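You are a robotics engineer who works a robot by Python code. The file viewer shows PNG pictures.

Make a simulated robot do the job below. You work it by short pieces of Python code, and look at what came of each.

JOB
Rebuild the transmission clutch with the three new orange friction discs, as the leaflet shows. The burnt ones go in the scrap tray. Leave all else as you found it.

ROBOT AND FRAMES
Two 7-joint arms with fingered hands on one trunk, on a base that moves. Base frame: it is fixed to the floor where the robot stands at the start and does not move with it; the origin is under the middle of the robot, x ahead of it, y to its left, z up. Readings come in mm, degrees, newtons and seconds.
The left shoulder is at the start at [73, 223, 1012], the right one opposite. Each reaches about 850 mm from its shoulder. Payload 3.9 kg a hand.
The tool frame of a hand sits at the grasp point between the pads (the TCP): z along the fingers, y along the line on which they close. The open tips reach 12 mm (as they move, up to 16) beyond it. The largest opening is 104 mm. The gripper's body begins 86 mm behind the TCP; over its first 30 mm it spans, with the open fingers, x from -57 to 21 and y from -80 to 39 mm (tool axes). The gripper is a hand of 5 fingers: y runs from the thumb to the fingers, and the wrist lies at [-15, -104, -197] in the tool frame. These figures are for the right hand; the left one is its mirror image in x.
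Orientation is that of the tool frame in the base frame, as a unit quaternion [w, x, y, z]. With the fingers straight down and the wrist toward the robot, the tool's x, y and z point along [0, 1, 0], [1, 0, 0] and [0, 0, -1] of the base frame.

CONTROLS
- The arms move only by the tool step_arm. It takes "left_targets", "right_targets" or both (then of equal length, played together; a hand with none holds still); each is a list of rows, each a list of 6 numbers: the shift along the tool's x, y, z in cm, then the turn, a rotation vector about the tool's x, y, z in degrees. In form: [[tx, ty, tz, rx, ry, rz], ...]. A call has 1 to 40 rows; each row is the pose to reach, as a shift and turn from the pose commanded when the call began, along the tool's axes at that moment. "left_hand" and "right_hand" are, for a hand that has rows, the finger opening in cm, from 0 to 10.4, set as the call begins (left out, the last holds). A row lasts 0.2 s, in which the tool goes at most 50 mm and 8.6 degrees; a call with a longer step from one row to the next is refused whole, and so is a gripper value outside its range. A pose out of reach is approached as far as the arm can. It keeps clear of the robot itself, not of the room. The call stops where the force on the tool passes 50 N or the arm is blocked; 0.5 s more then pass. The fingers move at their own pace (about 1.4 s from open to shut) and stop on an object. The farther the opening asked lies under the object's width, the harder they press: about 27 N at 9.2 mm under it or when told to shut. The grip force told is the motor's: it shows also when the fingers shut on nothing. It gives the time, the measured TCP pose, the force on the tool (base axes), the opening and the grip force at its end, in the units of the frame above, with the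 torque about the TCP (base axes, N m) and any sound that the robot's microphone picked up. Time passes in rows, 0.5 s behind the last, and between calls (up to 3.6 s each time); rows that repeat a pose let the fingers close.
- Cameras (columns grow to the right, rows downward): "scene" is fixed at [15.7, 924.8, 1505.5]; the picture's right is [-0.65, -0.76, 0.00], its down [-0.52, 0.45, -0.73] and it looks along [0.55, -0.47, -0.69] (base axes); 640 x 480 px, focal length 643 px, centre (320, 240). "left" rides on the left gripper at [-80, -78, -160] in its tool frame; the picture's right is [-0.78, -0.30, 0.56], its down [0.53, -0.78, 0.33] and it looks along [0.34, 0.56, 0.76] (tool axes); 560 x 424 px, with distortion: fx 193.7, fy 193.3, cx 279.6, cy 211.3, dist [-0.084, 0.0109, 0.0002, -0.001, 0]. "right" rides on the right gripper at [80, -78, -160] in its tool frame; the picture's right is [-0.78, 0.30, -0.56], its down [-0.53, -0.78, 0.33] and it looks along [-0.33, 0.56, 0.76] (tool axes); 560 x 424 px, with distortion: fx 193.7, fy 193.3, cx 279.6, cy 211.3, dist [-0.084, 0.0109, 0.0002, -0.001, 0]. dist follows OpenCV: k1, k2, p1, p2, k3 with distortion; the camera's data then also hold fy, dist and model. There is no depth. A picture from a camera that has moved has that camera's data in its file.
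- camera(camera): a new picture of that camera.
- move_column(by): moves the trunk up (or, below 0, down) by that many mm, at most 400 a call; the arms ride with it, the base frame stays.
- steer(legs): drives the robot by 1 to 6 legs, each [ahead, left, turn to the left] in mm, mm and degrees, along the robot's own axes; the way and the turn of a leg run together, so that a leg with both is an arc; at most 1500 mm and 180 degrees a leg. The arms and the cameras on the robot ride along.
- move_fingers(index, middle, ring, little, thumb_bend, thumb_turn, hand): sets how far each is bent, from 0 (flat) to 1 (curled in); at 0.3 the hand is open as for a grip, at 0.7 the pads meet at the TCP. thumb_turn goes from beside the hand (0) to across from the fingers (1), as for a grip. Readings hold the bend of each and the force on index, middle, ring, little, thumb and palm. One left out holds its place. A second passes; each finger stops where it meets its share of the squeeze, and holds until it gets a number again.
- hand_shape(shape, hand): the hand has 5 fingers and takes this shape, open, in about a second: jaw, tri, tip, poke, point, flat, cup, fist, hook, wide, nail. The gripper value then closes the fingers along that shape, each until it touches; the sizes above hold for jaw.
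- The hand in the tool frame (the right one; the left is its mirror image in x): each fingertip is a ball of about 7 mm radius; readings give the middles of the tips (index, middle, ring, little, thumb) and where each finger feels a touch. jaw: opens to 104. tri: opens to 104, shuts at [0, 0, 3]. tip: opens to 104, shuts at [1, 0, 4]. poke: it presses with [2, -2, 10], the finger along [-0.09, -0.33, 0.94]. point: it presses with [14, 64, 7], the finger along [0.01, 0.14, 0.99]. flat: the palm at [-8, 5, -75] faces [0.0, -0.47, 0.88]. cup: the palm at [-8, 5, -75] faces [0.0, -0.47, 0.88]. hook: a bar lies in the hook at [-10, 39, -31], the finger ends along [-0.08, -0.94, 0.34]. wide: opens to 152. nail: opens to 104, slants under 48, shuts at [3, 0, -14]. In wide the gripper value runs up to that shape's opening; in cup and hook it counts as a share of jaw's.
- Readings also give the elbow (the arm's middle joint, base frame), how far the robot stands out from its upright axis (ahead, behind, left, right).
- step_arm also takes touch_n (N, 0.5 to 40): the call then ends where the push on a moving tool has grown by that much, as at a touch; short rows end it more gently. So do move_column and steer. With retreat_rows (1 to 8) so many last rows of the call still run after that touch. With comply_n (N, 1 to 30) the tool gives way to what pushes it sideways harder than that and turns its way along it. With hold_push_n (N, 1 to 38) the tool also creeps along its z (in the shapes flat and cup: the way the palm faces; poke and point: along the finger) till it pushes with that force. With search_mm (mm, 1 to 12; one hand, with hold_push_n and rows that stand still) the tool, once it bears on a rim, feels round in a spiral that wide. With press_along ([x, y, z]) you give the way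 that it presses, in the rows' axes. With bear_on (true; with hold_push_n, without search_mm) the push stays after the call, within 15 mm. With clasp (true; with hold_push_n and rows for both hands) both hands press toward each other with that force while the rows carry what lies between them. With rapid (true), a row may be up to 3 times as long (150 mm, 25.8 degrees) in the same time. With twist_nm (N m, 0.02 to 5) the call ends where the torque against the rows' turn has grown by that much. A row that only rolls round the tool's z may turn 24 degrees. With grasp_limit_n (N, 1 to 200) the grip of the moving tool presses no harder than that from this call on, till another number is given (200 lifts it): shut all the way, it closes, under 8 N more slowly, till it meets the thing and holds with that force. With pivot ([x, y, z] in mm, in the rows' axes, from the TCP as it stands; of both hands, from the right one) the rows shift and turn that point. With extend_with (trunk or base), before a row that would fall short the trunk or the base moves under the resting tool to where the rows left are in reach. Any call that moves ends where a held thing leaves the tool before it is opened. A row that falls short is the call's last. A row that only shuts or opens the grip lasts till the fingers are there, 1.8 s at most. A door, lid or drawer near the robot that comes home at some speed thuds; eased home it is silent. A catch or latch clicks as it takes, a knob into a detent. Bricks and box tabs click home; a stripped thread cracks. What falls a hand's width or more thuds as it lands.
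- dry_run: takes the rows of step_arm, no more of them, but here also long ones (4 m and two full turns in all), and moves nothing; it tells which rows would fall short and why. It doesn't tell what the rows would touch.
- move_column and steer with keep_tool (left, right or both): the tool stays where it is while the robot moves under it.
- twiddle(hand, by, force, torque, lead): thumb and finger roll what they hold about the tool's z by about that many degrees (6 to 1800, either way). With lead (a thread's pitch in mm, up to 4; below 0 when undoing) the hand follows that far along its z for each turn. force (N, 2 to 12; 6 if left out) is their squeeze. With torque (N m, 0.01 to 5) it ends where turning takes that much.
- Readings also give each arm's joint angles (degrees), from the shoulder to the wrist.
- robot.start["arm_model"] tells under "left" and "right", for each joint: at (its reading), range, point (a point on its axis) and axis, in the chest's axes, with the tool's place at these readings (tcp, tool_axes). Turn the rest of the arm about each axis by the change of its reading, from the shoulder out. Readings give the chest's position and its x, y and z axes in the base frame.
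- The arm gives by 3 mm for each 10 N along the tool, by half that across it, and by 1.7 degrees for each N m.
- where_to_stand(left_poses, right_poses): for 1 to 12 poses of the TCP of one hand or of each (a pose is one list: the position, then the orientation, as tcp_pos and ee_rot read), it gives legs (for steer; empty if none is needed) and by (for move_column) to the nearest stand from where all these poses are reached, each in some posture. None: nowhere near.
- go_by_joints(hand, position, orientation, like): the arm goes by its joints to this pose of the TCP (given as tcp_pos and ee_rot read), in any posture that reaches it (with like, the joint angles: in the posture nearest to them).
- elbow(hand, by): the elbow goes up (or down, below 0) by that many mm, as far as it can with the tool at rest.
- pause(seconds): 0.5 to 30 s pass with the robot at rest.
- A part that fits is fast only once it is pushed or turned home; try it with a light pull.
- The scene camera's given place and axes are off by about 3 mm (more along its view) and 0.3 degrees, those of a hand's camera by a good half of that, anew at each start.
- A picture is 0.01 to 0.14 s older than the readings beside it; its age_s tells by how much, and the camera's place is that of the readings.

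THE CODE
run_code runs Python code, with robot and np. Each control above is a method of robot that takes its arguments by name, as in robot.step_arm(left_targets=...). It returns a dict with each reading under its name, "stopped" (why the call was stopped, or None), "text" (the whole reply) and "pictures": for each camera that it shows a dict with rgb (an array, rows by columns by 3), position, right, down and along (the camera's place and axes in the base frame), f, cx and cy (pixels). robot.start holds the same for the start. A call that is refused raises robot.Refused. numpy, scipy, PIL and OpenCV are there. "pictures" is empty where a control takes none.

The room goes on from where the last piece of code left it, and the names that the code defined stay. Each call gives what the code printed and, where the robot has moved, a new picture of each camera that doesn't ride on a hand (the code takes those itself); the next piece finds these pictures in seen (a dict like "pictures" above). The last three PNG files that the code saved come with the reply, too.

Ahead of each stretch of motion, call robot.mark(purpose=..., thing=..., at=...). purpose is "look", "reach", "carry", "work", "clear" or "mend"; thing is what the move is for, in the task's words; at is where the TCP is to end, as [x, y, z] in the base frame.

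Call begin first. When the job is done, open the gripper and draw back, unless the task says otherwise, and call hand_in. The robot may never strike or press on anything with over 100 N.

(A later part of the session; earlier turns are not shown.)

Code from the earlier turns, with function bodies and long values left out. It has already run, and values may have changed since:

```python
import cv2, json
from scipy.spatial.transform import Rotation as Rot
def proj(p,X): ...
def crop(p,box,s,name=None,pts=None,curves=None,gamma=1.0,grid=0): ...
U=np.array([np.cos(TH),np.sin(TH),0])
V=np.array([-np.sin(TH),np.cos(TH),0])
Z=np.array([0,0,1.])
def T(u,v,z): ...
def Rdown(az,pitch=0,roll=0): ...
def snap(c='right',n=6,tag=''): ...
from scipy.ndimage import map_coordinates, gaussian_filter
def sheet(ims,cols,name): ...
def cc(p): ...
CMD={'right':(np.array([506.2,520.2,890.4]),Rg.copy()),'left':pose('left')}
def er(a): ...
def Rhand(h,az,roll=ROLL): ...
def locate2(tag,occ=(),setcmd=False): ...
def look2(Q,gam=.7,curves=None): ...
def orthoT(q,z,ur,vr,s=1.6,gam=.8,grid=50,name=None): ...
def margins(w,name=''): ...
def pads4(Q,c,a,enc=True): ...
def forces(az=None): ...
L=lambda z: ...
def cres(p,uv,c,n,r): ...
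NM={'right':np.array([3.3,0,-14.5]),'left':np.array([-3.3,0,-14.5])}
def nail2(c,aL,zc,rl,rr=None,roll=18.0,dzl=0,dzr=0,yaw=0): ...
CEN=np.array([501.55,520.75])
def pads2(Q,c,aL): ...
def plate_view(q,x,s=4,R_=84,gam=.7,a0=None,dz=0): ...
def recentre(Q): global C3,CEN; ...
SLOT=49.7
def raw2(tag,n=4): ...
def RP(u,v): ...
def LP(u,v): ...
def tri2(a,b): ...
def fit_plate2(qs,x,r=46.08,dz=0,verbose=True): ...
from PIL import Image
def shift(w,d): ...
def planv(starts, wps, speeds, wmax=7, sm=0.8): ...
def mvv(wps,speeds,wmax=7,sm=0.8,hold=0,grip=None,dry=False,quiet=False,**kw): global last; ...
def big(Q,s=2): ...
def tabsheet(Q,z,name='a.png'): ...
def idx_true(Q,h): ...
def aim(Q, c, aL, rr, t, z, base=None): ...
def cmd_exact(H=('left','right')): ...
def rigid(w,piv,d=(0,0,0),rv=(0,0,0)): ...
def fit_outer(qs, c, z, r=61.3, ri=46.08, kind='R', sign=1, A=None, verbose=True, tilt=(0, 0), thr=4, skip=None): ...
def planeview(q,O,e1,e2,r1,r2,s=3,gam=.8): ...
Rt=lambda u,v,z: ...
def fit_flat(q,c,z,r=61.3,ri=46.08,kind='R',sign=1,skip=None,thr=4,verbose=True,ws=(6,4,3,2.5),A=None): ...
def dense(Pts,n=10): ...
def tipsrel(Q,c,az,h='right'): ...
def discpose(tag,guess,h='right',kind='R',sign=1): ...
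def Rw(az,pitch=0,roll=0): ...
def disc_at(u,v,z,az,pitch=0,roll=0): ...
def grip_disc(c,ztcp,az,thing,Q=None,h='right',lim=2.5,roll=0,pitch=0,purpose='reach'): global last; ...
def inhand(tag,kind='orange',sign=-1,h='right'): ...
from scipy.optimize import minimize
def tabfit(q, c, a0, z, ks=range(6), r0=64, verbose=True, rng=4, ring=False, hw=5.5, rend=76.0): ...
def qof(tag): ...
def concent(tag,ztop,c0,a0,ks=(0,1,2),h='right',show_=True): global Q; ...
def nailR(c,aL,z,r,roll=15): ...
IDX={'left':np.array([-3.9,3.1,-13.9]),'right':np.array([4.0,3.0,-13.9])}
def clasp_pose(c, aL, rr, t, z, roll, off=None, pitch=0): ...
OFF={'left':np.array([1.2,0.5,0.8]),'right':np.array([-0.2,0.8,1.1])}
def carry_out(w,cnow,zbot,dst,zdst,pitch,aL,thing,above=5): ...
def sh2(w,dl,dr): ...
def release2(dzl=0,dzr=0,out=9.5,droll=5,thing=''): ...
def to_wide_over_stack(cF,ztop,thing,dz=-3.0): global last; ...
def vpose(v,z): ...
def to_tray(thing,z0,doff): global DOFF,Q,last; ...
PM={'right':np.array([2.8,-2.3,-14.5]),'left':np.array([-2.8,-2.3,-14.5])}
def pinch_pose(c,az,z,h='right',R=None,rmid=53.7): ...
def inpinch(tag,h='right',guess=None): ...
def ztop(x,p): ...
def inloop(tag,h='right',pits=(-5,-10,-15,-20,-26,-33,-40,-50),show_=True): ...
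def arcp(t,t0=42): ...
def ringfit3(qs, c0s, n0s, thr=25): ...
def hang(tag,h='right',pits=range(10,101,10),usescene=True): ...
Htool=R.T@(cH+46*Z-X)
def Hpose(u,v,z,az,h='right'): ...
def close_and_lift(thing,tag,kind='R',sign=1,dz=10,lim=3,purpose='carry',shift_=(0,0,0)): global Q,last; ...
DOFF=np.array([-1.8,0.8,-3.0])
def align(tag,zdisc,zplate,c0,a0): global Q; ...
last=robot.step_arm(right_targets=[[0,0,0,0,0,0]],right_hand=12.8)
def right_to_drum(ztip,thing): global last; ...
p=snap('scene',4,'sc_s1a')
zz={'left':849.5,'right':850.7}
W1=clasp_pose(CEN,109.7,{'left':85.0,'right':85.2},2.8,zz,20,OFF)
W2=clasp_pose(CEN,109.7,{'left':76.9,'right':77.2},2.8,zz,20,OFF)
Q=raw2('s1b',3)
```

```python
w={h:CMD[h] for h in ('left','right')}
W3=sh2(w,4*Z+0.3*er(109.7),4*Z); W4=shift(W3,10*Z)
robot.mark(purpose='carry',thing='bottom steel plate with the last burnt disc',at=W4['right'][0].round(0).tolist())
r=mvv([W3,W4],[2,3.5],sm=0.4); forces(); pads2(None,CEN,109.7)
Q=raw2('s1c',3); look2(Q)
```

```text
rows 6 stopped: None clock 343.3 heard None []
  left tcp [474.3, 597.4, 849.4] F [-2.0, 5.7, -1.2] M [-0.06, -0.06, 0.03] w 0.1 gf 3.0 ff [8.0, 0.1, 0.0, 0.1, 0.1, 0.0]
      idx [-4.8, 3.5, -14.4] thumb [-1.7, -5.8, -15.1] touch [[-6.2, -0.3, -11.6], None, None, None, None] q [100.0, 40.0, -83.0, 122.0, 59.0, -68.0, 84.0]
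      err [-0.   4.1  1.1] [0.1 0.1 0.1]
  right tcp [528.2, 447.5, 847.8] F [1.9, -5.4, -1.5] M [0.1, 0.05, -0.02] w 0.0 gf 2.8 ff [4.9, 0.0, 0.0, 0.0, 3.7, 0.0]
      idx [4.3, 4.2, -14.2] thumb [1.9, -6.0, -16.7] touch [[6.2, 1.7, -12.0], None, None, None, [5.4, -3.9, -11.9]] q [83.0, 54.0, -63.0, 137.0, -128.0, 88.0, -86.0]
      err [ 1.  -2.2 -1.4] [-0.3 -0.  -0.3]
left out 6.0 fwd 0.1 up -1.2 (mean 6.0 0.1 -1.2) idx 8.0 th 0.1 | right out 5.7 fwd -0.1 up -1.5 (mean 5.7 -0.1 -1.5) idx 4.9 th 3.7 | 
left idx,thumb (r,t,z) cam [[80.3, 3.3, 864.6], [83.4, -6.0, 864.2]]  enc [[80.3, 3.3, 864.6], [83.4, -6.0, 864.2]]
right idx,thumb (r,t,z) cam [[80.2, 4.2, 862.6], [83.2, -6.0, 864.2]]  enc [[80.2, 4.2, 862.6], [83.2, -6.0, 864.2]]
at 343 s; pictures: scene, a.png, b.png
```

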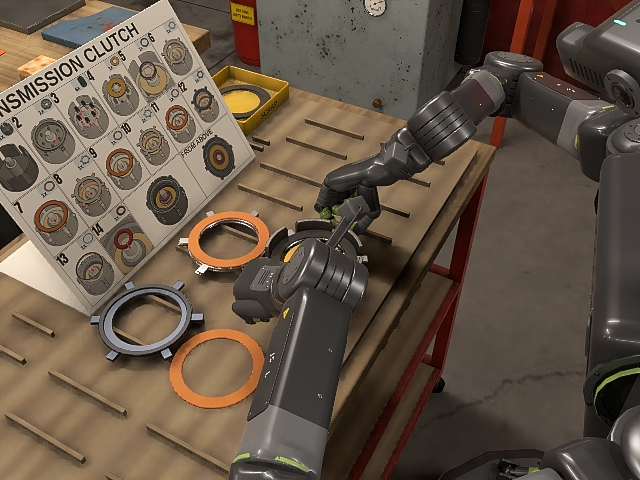

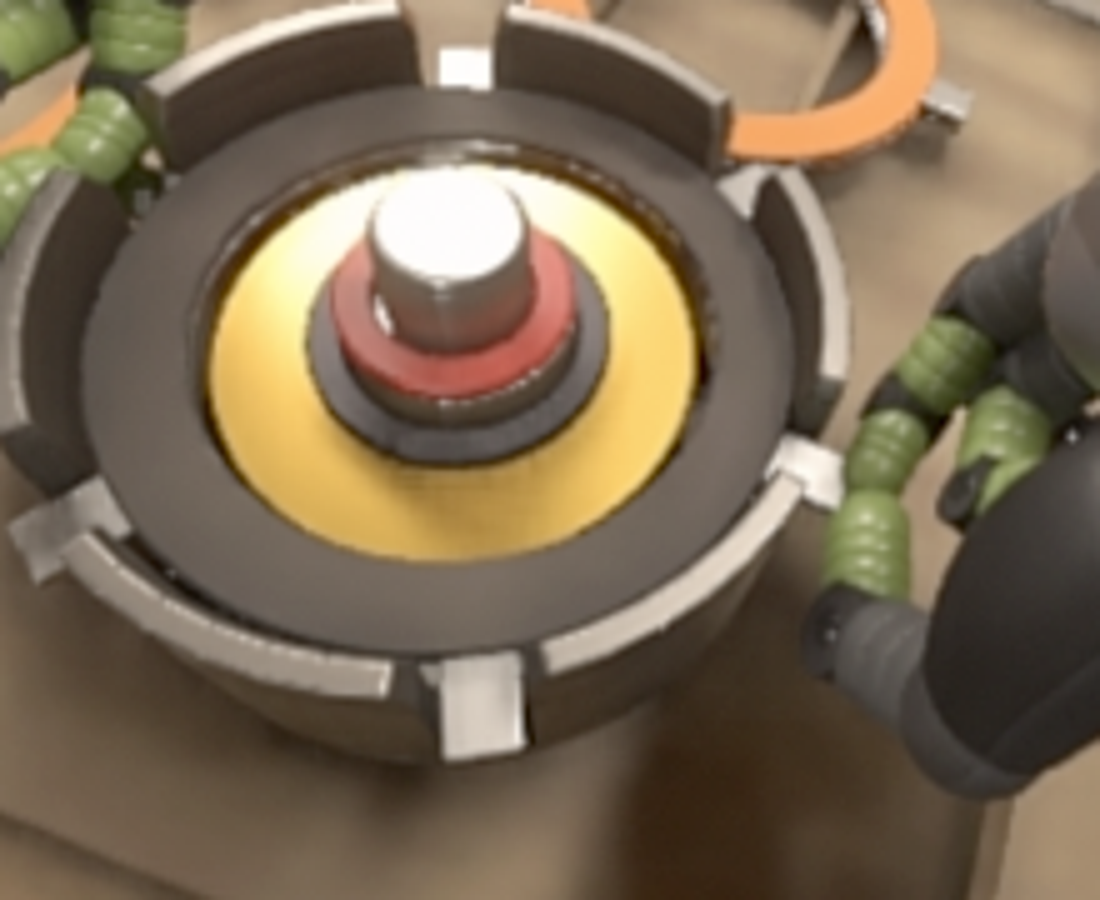

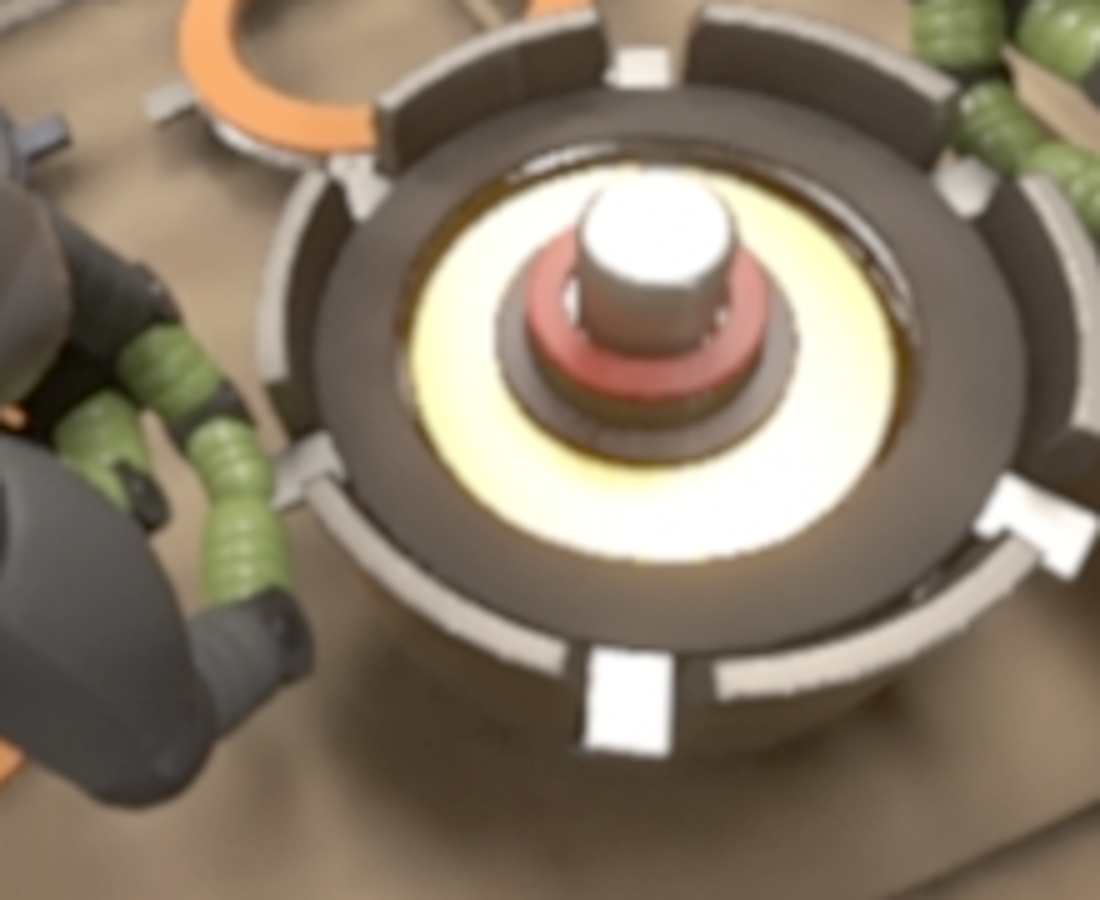

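```python
Ql=locate2('s1d')
qs=[Ql['right'][0],Ql['left'][0]]
xo=fit_outer(qs,np.r_[CEN,0],868,kind='R',sign=1,skip=SLOT)
for q in qs: tabfit(q,CEN,SLOT,xo[2]-4)
sheet([plate_view(q,xo,s=3.5,dz=-4) for q in qs],2,'a.png')
```

```text
right true [527.8 448.7 848.3] minus cmd [ 0.6 -0.9 -0.9] shift [-0.8  2.8 -1.2]
left true [474.4 596.6 848.8] minus cmd [0.1 3.3 0.5] shift [-1.3 -1.6 -0.4]
ring [498.41 521.18 884.4 ] uv 652.1 308.0 slope deg (far, left) [34.  -4.5] mad 0.33 [(10, 44), (8, 41)]
Rs1d tabs centre [501.97 519.73] uv 654.9 305.3 angle 49.23 score 2.27
Ls1d tabs centre [501.78 525.65] uv 656.8 310.9 angle 51.3 score 2.3
at 343 s; pictures: a.png
```

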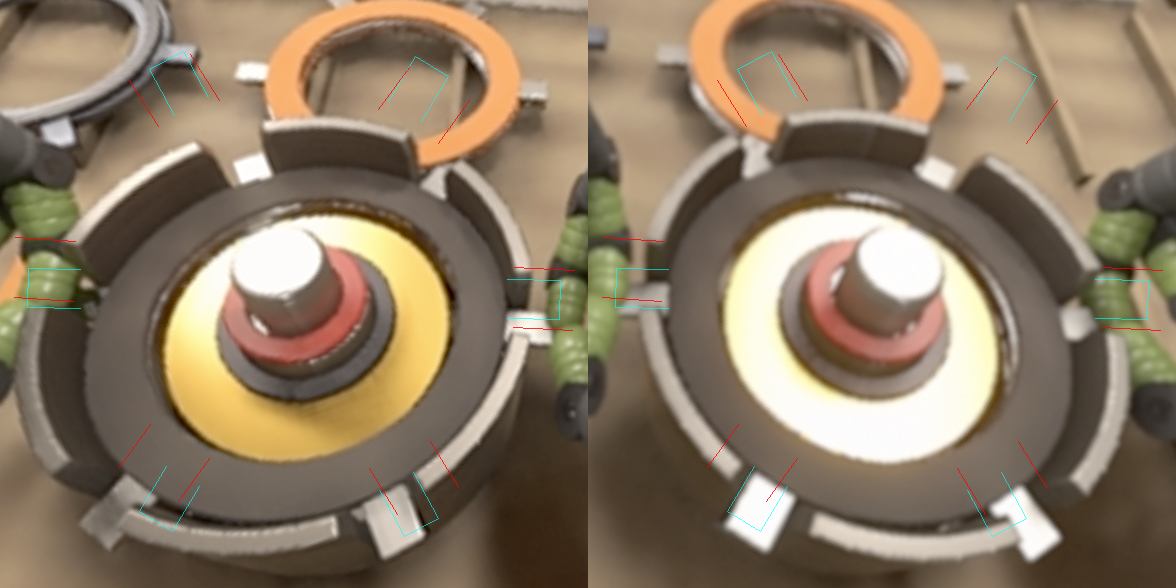

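```python
def tab3(qs,c,a0,z,tilt=(0,0),ks=None,r0=63,hw=5.5,rend=76.0,verbose=True,zr=3,pr=5,rng=2):
    fs=[]
    for q in qs:
        im=cv2.GaussianBlur(np.asarray(q['rgb']).astype(np.float32),(0,0),0.6)
        fs.append(np.dstack([np.sqrt(im.mean(2)+5)*3,(im[...,0]-im[...,2])/(im.sum(2)+30)*150]).astype(np.float32))
    ks=[range(6)]*len(qs) if ks is None else ks
    PN=[]
    for kk in ks:
        Pn=[];Nn=[]
        for k in kk:
            e=er(60*k); t=er(60*k+90)
            for rr in np.linspace(r0+1,74.5,6):
                for sg in(-1,1): Pn.append(rr*e+sg*hw*t); Nn.append(sg*t)
            for tt in np.linspace(-4,4,7): Pn.append(rend*e+tt*t); Nn.append(e)
        PN.append((np.array(Pn),np.array(Nn)))
    F=er(19.7); Lf=er(109.7)
    def Mof(x): return Rot.from_rotvec(-x[4]*Lf+x[5]*F,degrees=True).as_matrix()@Rot.from_euler('z',x[3],degrees=True).as_matrix()
    def score(x,d=0.7):
        M=Mof(x); s=[]
        for q,f,(Pn,Nn) in zip(qs,fs,PN):
            P=x[:3]+Pn@M.T; N=Nn@M.T
            uv=proj(q,np.r_[P+d*N,P-d*N])
            v=np.stack([map_coordinates(f[...,k],uv[:,::-1].T,order=1) for k in range(2)],1); s.append(np.sqrt(np.linalg.norm(v[:len(P)]-v[len(P):],axis=1)+1))
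        return -np.concatenate(s).mean()
    x0=np.r_[c[:2],z,a0,tilt]; rs=np.random.RandomState(0)
    cand=x0+rs.uniform(-1,1,(2500,6))*[rng,rng,zr,2,pr,2]
    cand=sorted(cand,key=lambda x:score(x,1.1))[:6]; best=None
    for x in cand:
        s=minimize(score,x,method='Nelder-Mead',options=dict(initial_simplex=x+np.r_[np.zeros((1,6)),0.5*np.eye(6)],xatol=.03,fatol=2e-4))
        if best is None or s.fun<best.fun: best=s
    x=best.x; n=Mof(x)[:,2]
    if verbose: print('tabs top',x[:3].round(1),'uv',(x[:2]@np.c_[U[:2],V[:2]]).round(1),'from drum (fwd,left)',((x[:2]-CEN)@np.c_[F[:2],Lf[:2]]).round(1),'angle %.1f far-up %.1f left-up %.1f score %.2f'%(x[3],x[4],x[5],-best.fun))
    return x,np.r_[x[:3],n[:2]/n[2]]
x,x5=tab3(qs,CEN,SLOT,863.5,(-2,0))
sheet([plate_view(q,x5,s=3.5,a0=x[3]) for q in qs],2,'a.png')
```

```text
tabs top [502.3 521.8 865.4] uv [655.9 307.2] from drum (fwd,left) [ 0.6 -0.7] angle 49.6 far-up -2.6 left-up -0.0 score 3.01
at 343 s; pictures: a.png
```

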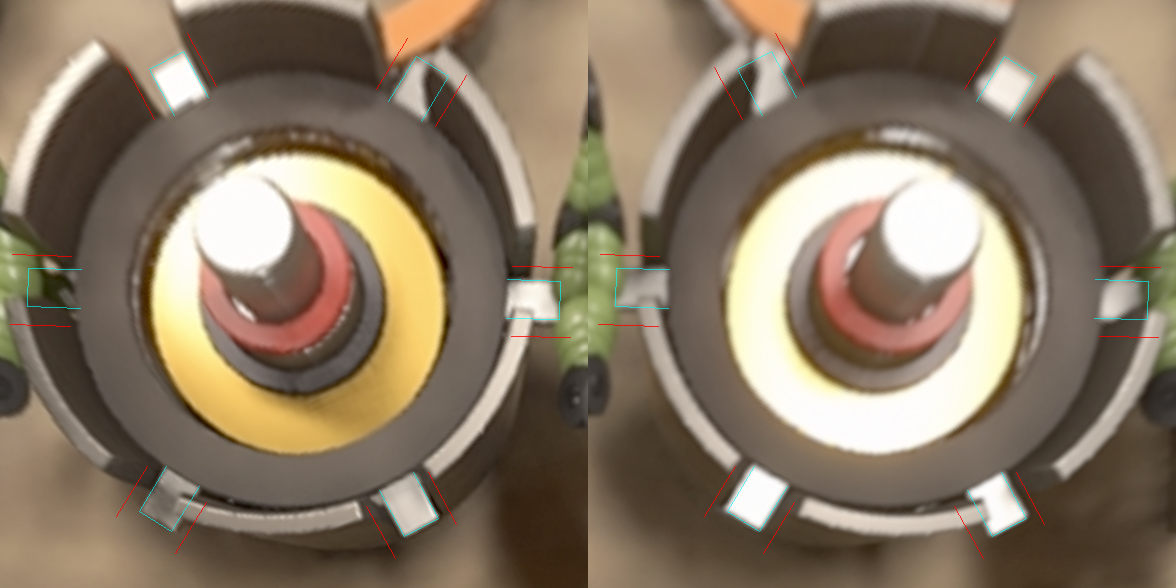

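```python
w={h:CMD[h] for h in ('left','right')}
dst=T(804.6,301.5,0)
K5=carry_out(w,np.r_[x[:2],0],862.9,dst,834.6,3.0,109.7,'bottom steel plate with the last burnt disc',above=5)
Q=raw2('s1e',3); qs=[Q['right'][0],Q['left'][0]]
x,x5=tab3(qs,T(806.3,301.5,0),49.7,842,(0,0),rng=3)
sheet([plate_view(q,x5,s=3.5,a0=x[3]) for q in qs],2,'c.png'); look2(Q)
```

```text
rows 20 stopped: None clock 347.6 heard None []
  left tcp [616.8, 645.4, 826.5] F [-1.5, 6.2, -0.7] M [-0.05, -0.04, 0.01] w 0.1 gf 2.8 ff [11.1, 0.0, 0.0, 0.1, 0.0, 0.1]
      idx [-4.8, 3.5, -14.4] thumb [-1.7, -5.8, -15.1] touch [[-6.8, -0.1, -10.9], None, None, None, None] q [98.0, 26.0, -85.0, 89.0, 62.0, -55.0, 65.0]
      err [0.9 3.8 1.6] [ 0.5  0.3 -0.1]
  right tcp [670.7, 495.0, 826.6] F [2.3, -5.5, -1.1] M [0.05, 0.03, -0.02] w 0.0 gf 3.2 ff [5.8, 0.0, 0.0, 0.0, 3.7, 0.0]
      idx [4.3, 4.2, -14.2] thumb [1.9, -6.0, -16.7] touch [[5.9, 2.5, -12.8], None, None, None, [5.5, -3.8, -12.1]] q [82.0, 48.0, -64.0, 108.0, -131.0, 71.0, -106.0]
      err [ 2.  -2.9  0.8] [-0.1  0.1 -0.3]
left out 6.3 fwd 0.7 up -0.7 (mean 6.3 0.7 -0.7) idx 11.1 th 0.0 | right out 6.0 fwd 0.3 up -1.1 (mean 6.0 0.3 -1.1) idx 5.8 th 3.7 | 
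tabs top [643.8 569.8 842. ] uv [805.3 301.3] from drum (fwd,left) [150.1  -3.2] angle 49.3 far-up -2.7 left-up -0.4 score 2.99
at 348 s; pictures: scene, c.png, a.png, b.png
```

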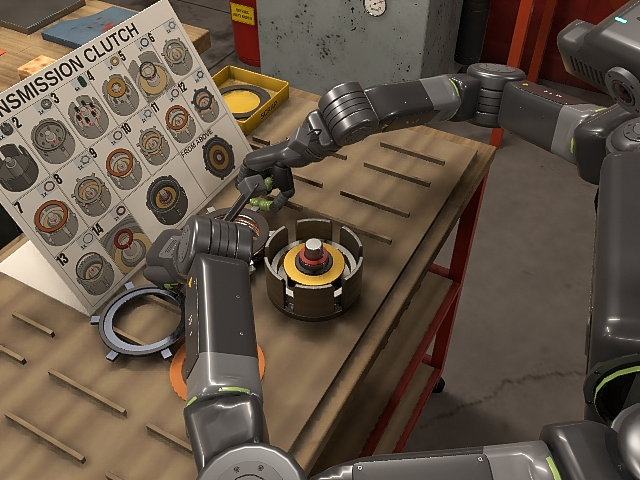

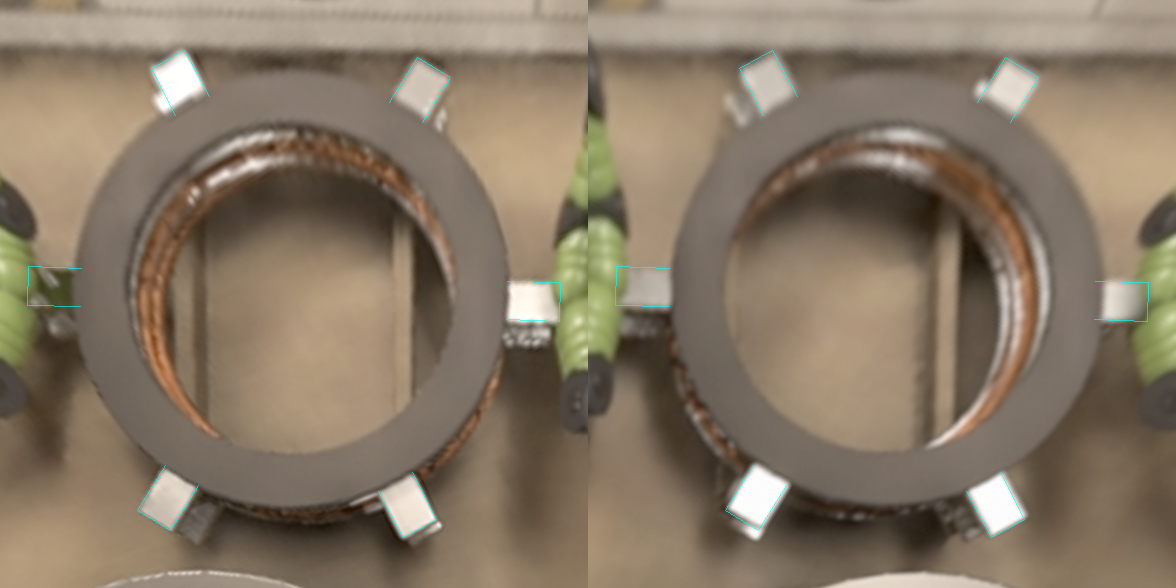

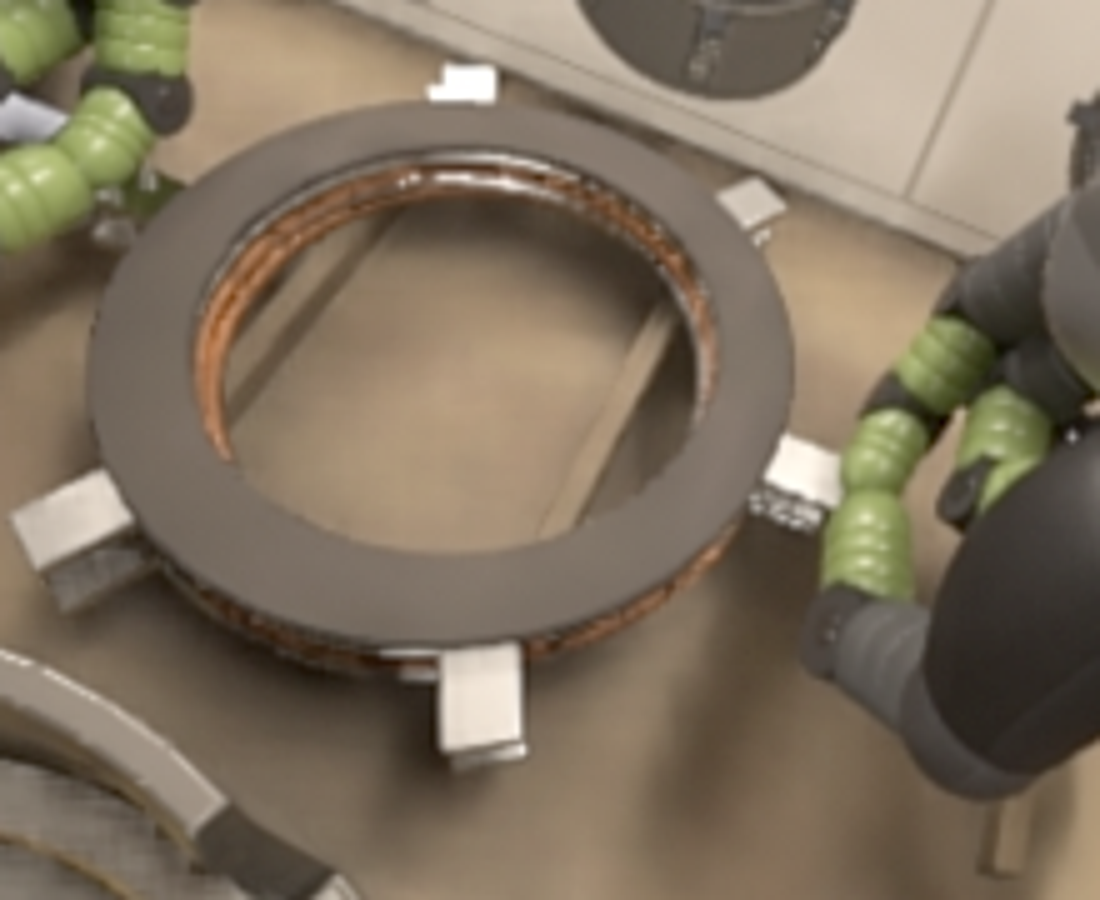

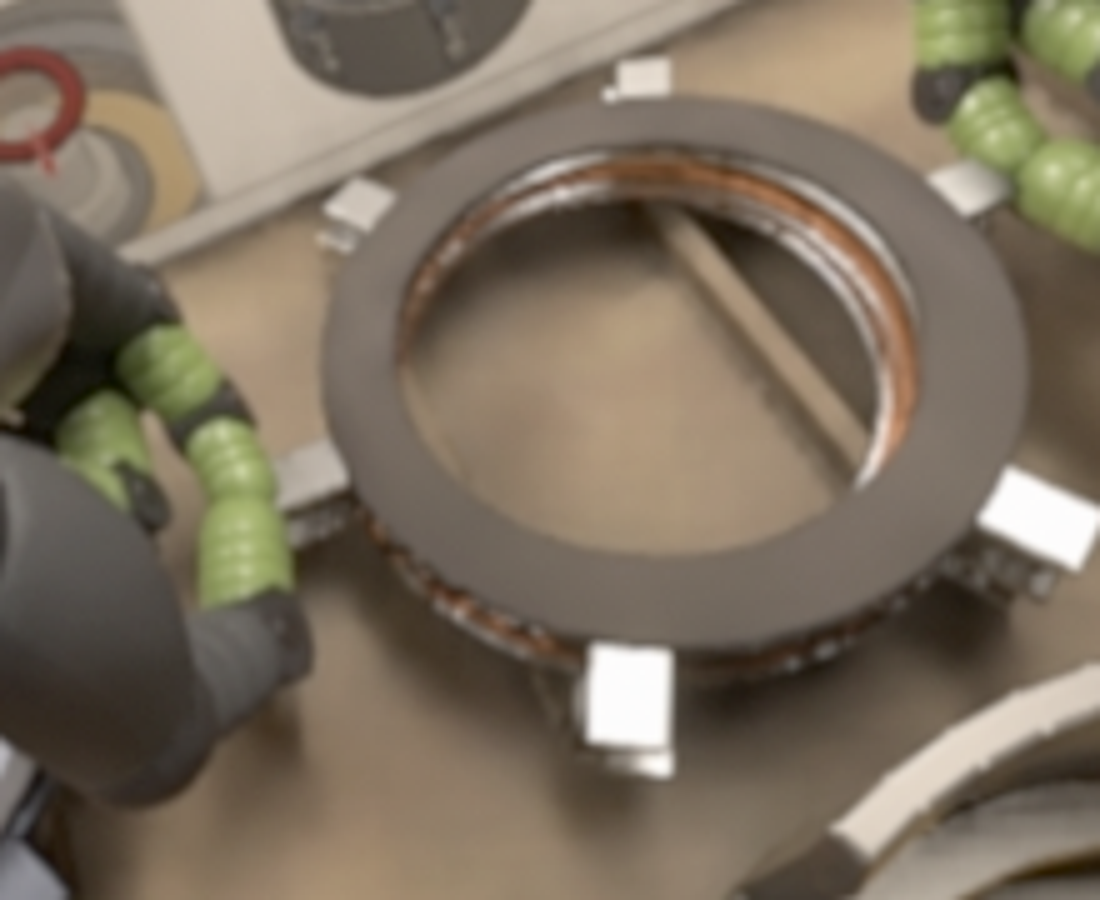

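```python
w={h:CMD[h] for h in ('left','right')}
W=shift(w,0.9*U-5.8*Z)
robot.mark(purpose='carry',thing='bottom steel plate with the last burnt disc',at=W['right'][0].round(0).tolist())
r=mvv([W],[2.2],sm=0.4); forces()
r=release2(-0.5,-0.5,thing='bottom steel plate')
Q=raw2('s1f',3); qs=[Q['right'][0],Q['left'][0]]
x,x5=tab3(qs,T(806.3,301.5,0),49.7,837.1,(0,0),rng=3,pr=2,zr=2)
sheet([plate_view(q,x5,s=3.5,a0=x[3]) for q in qs],2,'c.png')
for q in qs: fit_flat(q,x[:2],x[2]+4)
```

```text
rows 4 stopped: None clock 348.8 heard None []
  left tcp [615.8, 644.3, 823.8] F [-1.8, 5.7, 4.4] M [-0.11, -0.04, 0.03] w 0.1 gf 2.8 ff [11.4, 0.1, 0.0, 0.0, 0.1, 0.1]
      idx [-4.8, 3.5, -14.4] thumb [-2.1, -6.3, -16.4] touch [[-5.8, -0.1, -10.9], None, None, None, None] q [98.0, 26.0, -85.0, 88.0, 61.0, -55.0, 65.0]
      err [-0.9  2.4  4.7] [ 0.4 -0.  -0.1]
  right tcp [670.5, 495.8, 821.8] F [1.7, -6.4, 3.9] M [0.12, 0.01, -0.01] w 0.0 gf 2.8 ff [12.0, 0.0, 0.2, 0.1, 0.0, 0.0]
      idx [4.2, 4.2, -15.3] thumb [1.9, -6.0, -16.7] touch [[5.9, 3.0, -11.2], None, None, None, None] q [81.0, 48.0, -64.0, 108.0, -132.0, 70.0, -106.0]
      err [ 1.  -2.4  1.8] [ 0.2 -0.1 -0.2]
left out 6.0 fwd 0.3 up 4.4 (mean 6.0 0.3 4.4) idx 11.4 th 0.1 | right out 6.6 fwd -0.6 up 3.9 (mean 6.6 -0.6 3.9) idx 12.0 th 0.0 | 
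rows 5 stopped: None clock 350.3 heard None []
  left tcp [614.5, 653.8, 820.5] F [0.5, -1.0, -0.1] M [-0.04, 0.05, 0.0] w 0.1 gf 3.5 ff [0.0, 0.0, 0.1, 0.0, 0.0, 0.0]
      idx [-4.8, 2.1, -13.8] thumb [-1.9, -6.4, -14.7] touch None q [99.0, 26.0, -86.0, 88.0, 60.0, -58.0, 64.0]
      err [1.5 1.8 1.9] [ 0.4  0.  -0.2]
  right tcp [674.7, 487.4, 820.2] F [-0.2, 0.4, -0.6] M [0.0, -0.02, 0.0] w 0.0 gf 3.1 ff [0.0, 0.0, 0.0, 0.0, 0.1, 0.0]
      idx [4.2, 4.2, -15.3] thumb [1.9, -6.0, -16.7] touch None q [83.0, 47.0, -66.0, 108.0, -132.0, 74.0, -107.0]
      err [ 1.5 -0.7  0.7] [ 0.3 -0.1 -0.2]
left out -1.1 fwd 0.1 up -0.1 (mean -1.1 0.1 -0.1) idx 0.0 th 0.0 | right out -0.4 fwd -0.0 up -0.6 (mean -0.4 -0.0 -0.6) idx 0.0 th 0.1 | 
tabs top [645.8 569.9 838.4] uv [807.2 300.7] from drum (fwd,left) [152.   -3.8] angle 49.1 far-up -0.1 left-up -0.3 score 3.06
Rs1f flat ring [645.97 569.09] uv 807.0 299.8 mad 0.39 40 37
Ls1f flat ring [644.45 569.45] uv 805.7 300.7 mad 0.73 41 48
at 350 s; pictures: scene, c.png
```

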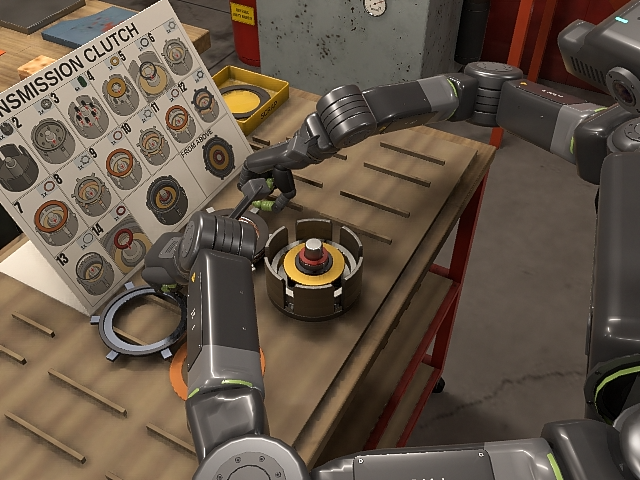

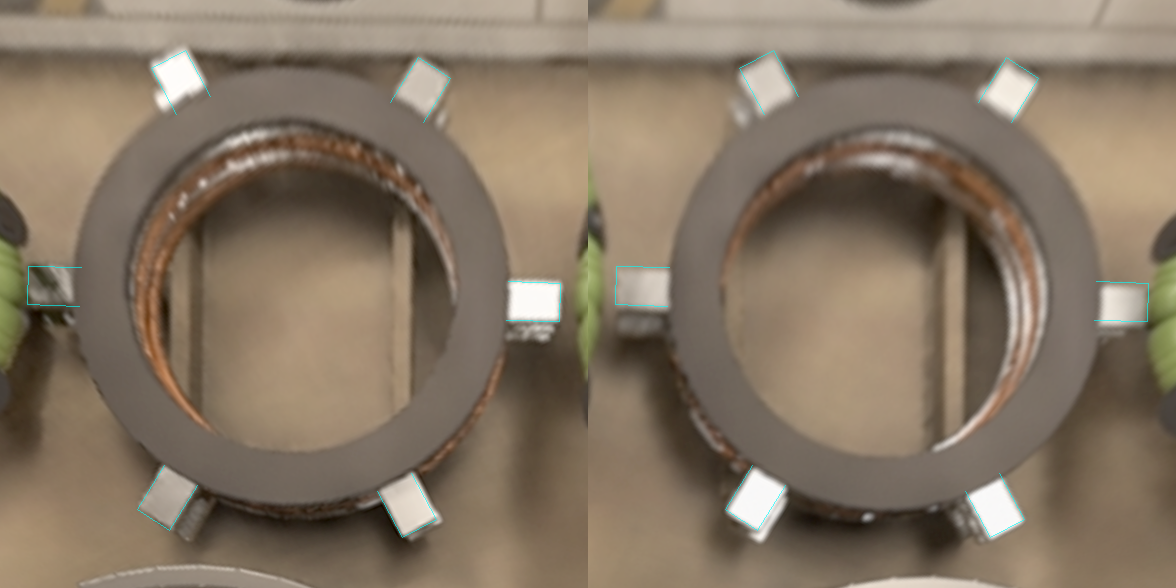

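```python
print(Htool,PM,NM,DOFF)
cC=T(696,492,0)
for az in (5,21):
    margins(pinch_pose(cC,az,813.6,'left'),'pinch %d'%az)
    for (u,v,z) in ((640,492,930),(640,492,970),(790,300,985),(853,137.5,950),(853,137.5,915),(756,137.5,822)):
        R=Rdown(az); margins({'left':(T(u,v,z-10),R)},'%d %s'%(az,(u,v,z)))
```

```text
[  3.32   5.28 -22.79] {'right': array([  2.8,  -1. , -14.5]), 'left': array([ -2.8,  -2.3, -14.5])} {'right': array([  3.3,   0. , -14.5]), 'left': array([ -3.3,   0. , -14.5])} [-1.8  0.8 -3. ]
pinch 5 l q[100, 55, -91, 123, 60, -62, 50] err 0.0 margin 21(j4)
5 (640, 492, 930) l q[112, 51, -80, 122, 77, -76, 48] err 0.0 margin 22(j4)
5 (640, 492, 970) l q[116, 50, -77, 119, 82, -80, 46] err 0.0 margin 25(j4)
5 (790, 300, 985) l q[116, 7, -81, 73, 75, -77, 43] err 0.0 margin 30(j2)
5 (853, 137.5, 950) l q[116, -23, -90, 34, 80, -62, 37] err 23.0 margin 0(j2)
5 (853, 137.5, 915) l q[113, -23, -90, 35, 76, -60, 38] err 20.1 margin 0(j2)
5 (756, 137.5, 822) l q[103, -16, -91, 64, 59, -69, 61] err 0.0 margin 7(j2)
pinch 21 l q[101, 49, -91, 126, 52, -76, 73] err 0.0 margin 18(j4)
21 (640, 492, 930) l q[115, 48, -83, 123, 72, -84, 68] err 0.0 margin 21(j4)
21 (640, 492, 970) l q[119, 46, -80, 120, 77, -87, 65] err 0.0 margin 24(j4)
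21 (790, 300, 985) l q[119, 3, -83, 72, 71, -83, 60] err 0.0 margin 26(j2)
21 (853, 137.5, 950) l q[117, -23, -90, 38, 72, -68, 57] err 33.0 margin 0(j2)
21 (853, 137.5, 915) l q[113, -23, -90, 39, 68, -67, 58] err 30.4 margin 0(j2)
21 (756, 137.5, 822) l q[104, -20, -92, 60, 56, -77, 76] err 0.0 margin 3(j2)
at 350 s; pictures: none, as the robot has not moved
```

```python
for az in (35,50,65,80):
    margins(pinch_pose(cC,az,813.6,'right'),'pinch %d'%az)
    X=pinch_pose(cC,az,813.6,'right')['right'][0]
    margins({'right':(X+130*Z,Rdown(az))},'   up')
for (u,v,z,az) in ((760,420,975,45),(790,300,975,35),(853,137.5,950,21)):
    margins({'right':(T(u,v,z-10),Rdown(az))},'%d %s'%(az,(u,v,z)))
p=snap('scene',4,'sc_s1f'); q=cc(p)
orthoT(q,821.6,(540,930),(-100,760),s=1.5,name='a.png')
q=Q['left'][0]; orthoT(q,815.6,(560,900),(380,720),s=2.5,name='b.png')
```

```text
pinch 35 r q[90, 1, -81, 98, -139, 99, -96] err 0.0 margin 16(j6)
   up r q[106, -1, -73, 94, -124, 105, -99] err 0.0 margin 10(j6)
pinch 50 r q[90, 7, -80, 102, -136, 88, -110] err 0.0 margin 27(j6)
   up r q[104, 5, -71, 98, -121, 96, -113] err 0.0 margin 19(j6)
pinch 65 r q[90, 13, -79, 103, -130, 78, -127] err 0.0 margin 34(j5)
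   up r q[103, 10, -70, 99, -116, 87, -130] err 0.0 margin 28(j6)
pinch 80 r q[89, 17, -77, 100, -121, 69, -148] err 0.0 margin 24(j7)
   up r q[100, 13, -66, 96, -109, 81, -150] err 0.0 margin 22(j7)
45 (760, 420, 975) r q[107, 10, -68, 82, -120, 91, -128] err 0.0 margin 24(j6)
35 (790, 300, 975) r q[105, 26, -67, 92, -119, 94, -126] err 0.0 margin 21(j6)
21 (853, 137.5, 950) r q[101, 43, -65, 89, -121, 91, -132] err 0.0 margin 24(j6)
at 350 s; pictures: a.png, b.png
```

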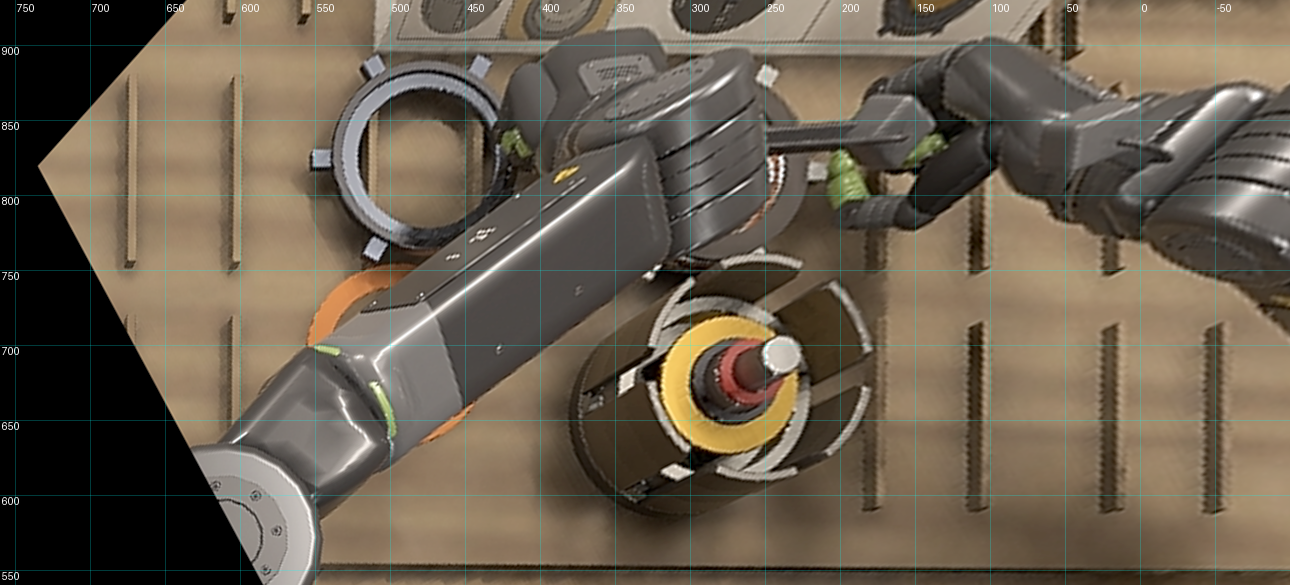

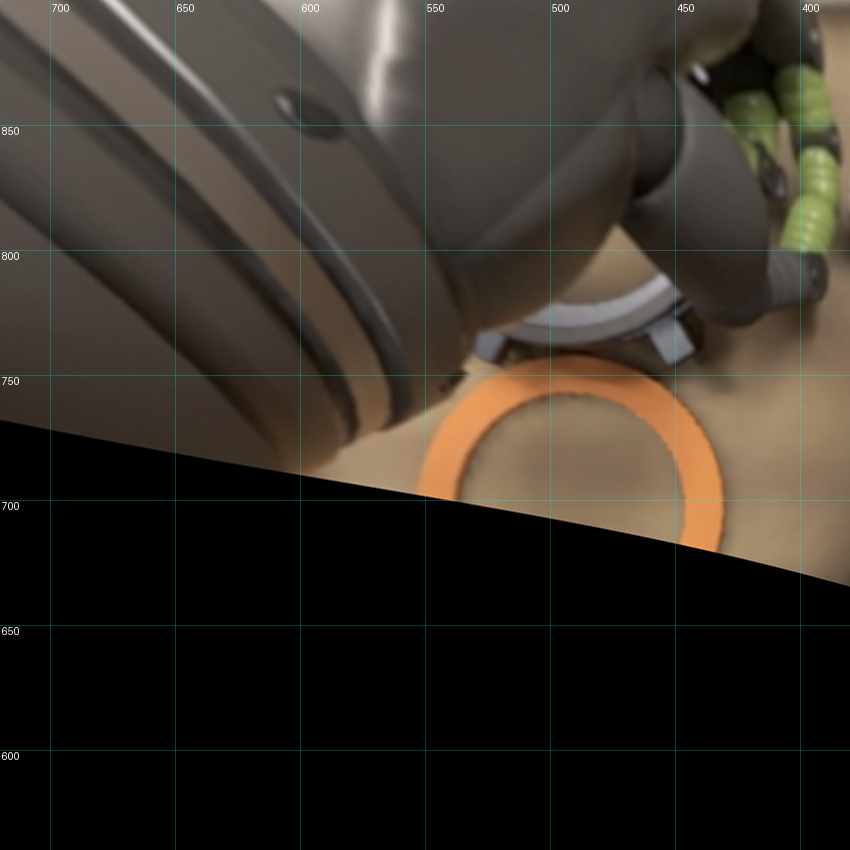

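```python
DOFF=np.array([-2.2,0.3,0.])
cF=T(806.3,300.4,0); ztop=841.1; dz=-4.0
Lp=(T(775,665,888),Rhand('left',21,14)); margins({'left':Lp})
N1={'left':(CMD['left'][0]+32*Z,CMD['left'][1]),'right':(CMD['right'][0]+32*Z,CMD['right'][1])}
N2={'left':(T(795,470,884),Rhand('left',21,18)),'right':(T(812,262,884),Rhand('right',25,8))}
R=Rw(27,0,-1); Xg=np.r_[cF[:2],ztop+dz]-R@DOFF
N3={'left':Lp,'right':(np.r_[Xg[:2],889]+4*R[:,1]*[1,1,0],R)}
robot.mark(purpose='reach',thing='last burnt disc',at=Xg.round(0).tolist())
r=mvv([N1,N2,N3],[18,38,42],sm=0.8,quiet=True)
if not r['stopped']:
    last=robot.hand_shape(shape='wide',hand='right')
    X0=CMD['right'][0]
    r=mvv([{'right':(X0-7*Z,R)},{'right':(Xg+16*Z+2*R[:,1],R)},{'right':(Xg,R)}],[4,12,7],sm=0.6,grip=13.0,grasp_limit_n=2.5)
Q=raw2('f1a',3); q=Q['right'][0]
xf=fit_flat(q,cF,ztop); tipsrel(Q,xf,27); x=inhand('Rf1a','R',1)
crop(q,(180,130,380,380),4,'a.png',gamma=.8)
```

```text
l q[100, 54, -74, 81, 86, -64, 23] err 0.0 margin 51(j6)
rows 11 stopped: None clock 353.8 heard None []
      err [-0.1 -0.2  2.9] [ 0.3 -0.  -0.2]
      err [-0.8  0.2  0. ] [-0.3  0.2 -0.1]
rows 8 stopped: None clock 356.8 heard None []
  right tcp [643.3, 570.1, 837.3] F [-0.1, 0.5, 0.2] M [0.03, 0.0, -0.01] w 129.9 gf 0.1 ff [0.0, 0.1, 0.1, 0.0, 0.1, 0.0]
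      idx [6.3, 71.1, -4.2] thumb [0.0, -71.9, -5.9] touch None q [94.0, 27.0, -75.0, 94.0, -132.0, 88.0, -114.0]
      err [-0.5 -1.1  0.2] [-0.3  0.2 -0.1]
Rf1a flat ring [645.75 569.47] uv 806.9 300.2 mad 0.36 21 26
cam tcp [643.8 570.7 838.1] tips [[8.2, 69.9, 842.9], [-9.7, 70.6, 842.7], [-25.2, 72.0, 847.3], [-40.4, 68.4, 868.5], [2.2, -73.1, 843.3]]
Rf1a centre [-2.16  0.64 -3.56] top z at thumb -3.7 index -3.7 ring -2.8, left edge -5.4
at 357 s; pictures: scene, a.png
```

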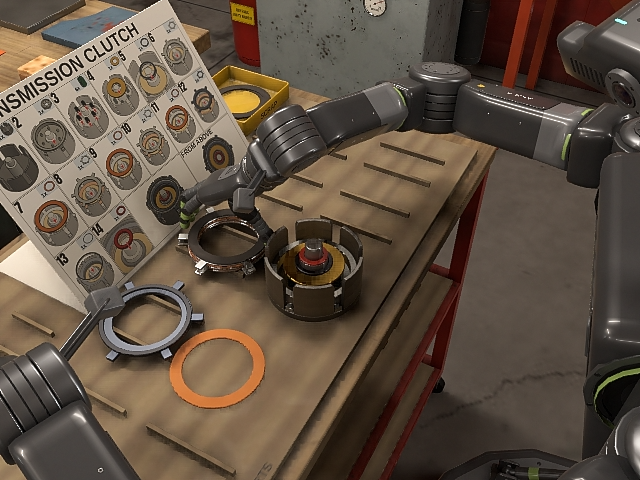

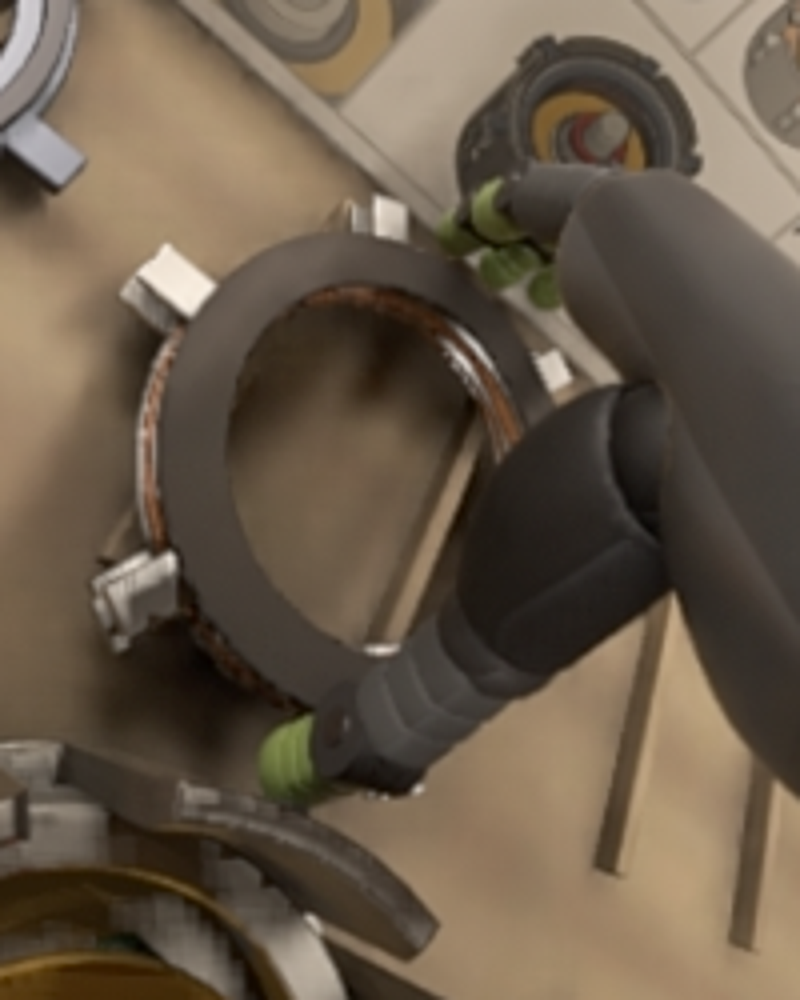

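```python
R=CMD['right'][1]
doff=close_and_lift('last burnt disc','f1b',kind='R',sign=1,dz=10,lim=3,shift_=-0.7*Z+0.3*R[:,1]); print(doff)
```

```text
rows 5 stopped: None clock 358.6 heard None []
  right tcp [643.5, 570.2, 837.0] F [-0.29, -0.15, 1.08] M [0.02, 0.04, -0.01] w 118.4 gf 3.2 ff [1.4, 0.3, 0.2, 0.1, 2.7, 0.0]
      idx [6.1, 65.2, -1.1] thumb [0.5, -65.5, -1.8] touch [[5.5, 61.0, -2.8], [-9.3, 60.8, -0.7], None, None, [-0.8, -59.7, -3.5]] q [94.0, 27.0, -75.0, 94.0, -132.0, 88.0, -114.0]
      err [-0.6 -1.2  0.6] [-0.3  0.2 -0.1]
  right tcp [643.5, 570.3, 837.1] F [-0.58, -0.31, 1.46] M [0.01, 0.0, -0.02] w 118.3 gf 3.1 ff [1.4, 0.2, 0.2, 0.1, 2.8, 0.0]
      idx [6.1, 65.2, -1.1] thumb [0.1, -64.2, -0.6] touch [[5.9, 61.0, -2.3], [-9.5, 61.5, -1.2], None, None, [0.5, -59.7, -2.9]] q [94.0, 27.0, -75.0, 94.0, -132.0, 88.0, -114.0]
rows 4 stopped: None clock 360.2 heard None []
  right tcp [643.1, 572.2, 846.7] F [-0.4, -0.2, -0.1] M [0.01, 0.0, 0.01] w 118.5 gf 2.7 ff [1.3, 0.7, 0.2, 0.0, 2.2, 0.2]
      idx [6.0, 65.1, -1.4] thumb [1.2, -63.9, -2.1] touch [[5.5, 61.2, -2.0], [-9.0, 61.1, -0.3], None, None, [0.9, -59.6, -2.7]] q [96.0, 27.0, -74.0, 94.0, -131.0, 89.0, -115.0]
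      err [-1.   0.8  0.3] [-0.3  0.2 -0.1]
[[6.0, 65.1, -1.4], [-11.4, 67.6, -0.7], [-26.8, 61.6, -1.2], [-42.8, 59.0, -20.9], [1.2, -63.9, -2.1]]
Rf1b centre [-1.96  0.64 -4.65] top z at thumb -5.4 index -4.1 ring -3.6, left edge -5.7
[-1.96  0.64 -4.65]
at 360 s; pictures: scene, a.png
```

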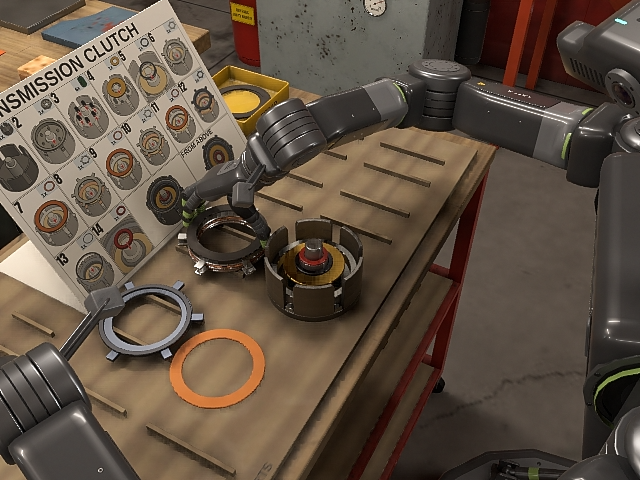

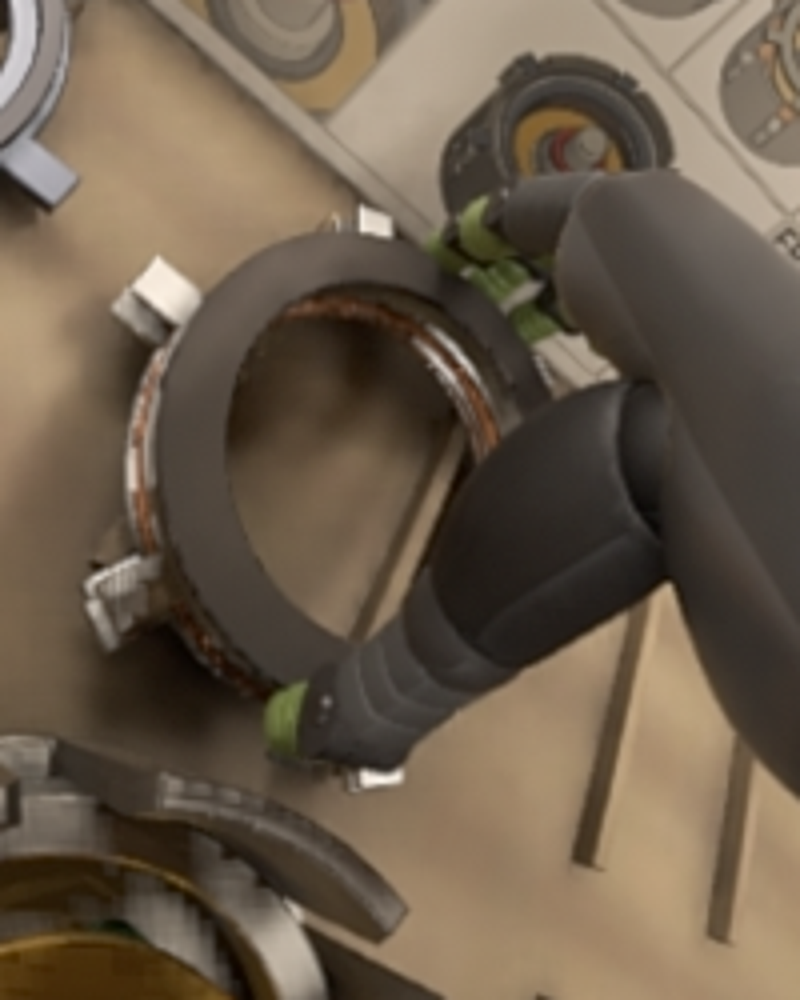

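```python
to_tray('last burnt disc',847,doff)
```

```text
rows 24 stopped: None clock 366.1 heard None []
  right tcp [969.4, 323.8, 846.0] F [0.1, -0.1, -0.7] M [-0.02, 0.01, -0.01] w 117.9 gf 2.8 ff [1.3, 0.8, 0.4, 0.0, 2.4, 0.0]
      idx [6.0, 65.1, -1.4] thumb [-0.1, -63.6, -1.9] touch [[6.2, 61.8, -1.3], [-9.7, 60.9, 0.1], None, None, [-0.1, -60.0, -2.3]] q [95.0, 38.0, -69.0, 45.0, -137.0, 58.0, -138.0]
      err [-1.3  0.4  0.6] [-0.2  0.1  0.1]
  right tcp [969.5, 323.9, 846.1] F [0.11, 0.15, -0.33] M [0.01, -0.06, -0.01] w 128.1 gf 0.0 ff [0.0, 0.0, 0.0, 0.1, 0.9, 0.0]
      idx [7.2, 71.3, -5.5] thumb [0.1, -71.3, -4.5] touch [None, None, None, None, [-5.5, -77.8, -8.2]] q [95.0, 38.0, -69.0, 45.0, -137.0, 58.0, -138.0]
None None 367.4
at 367 s; pictures: scene, a.png
```

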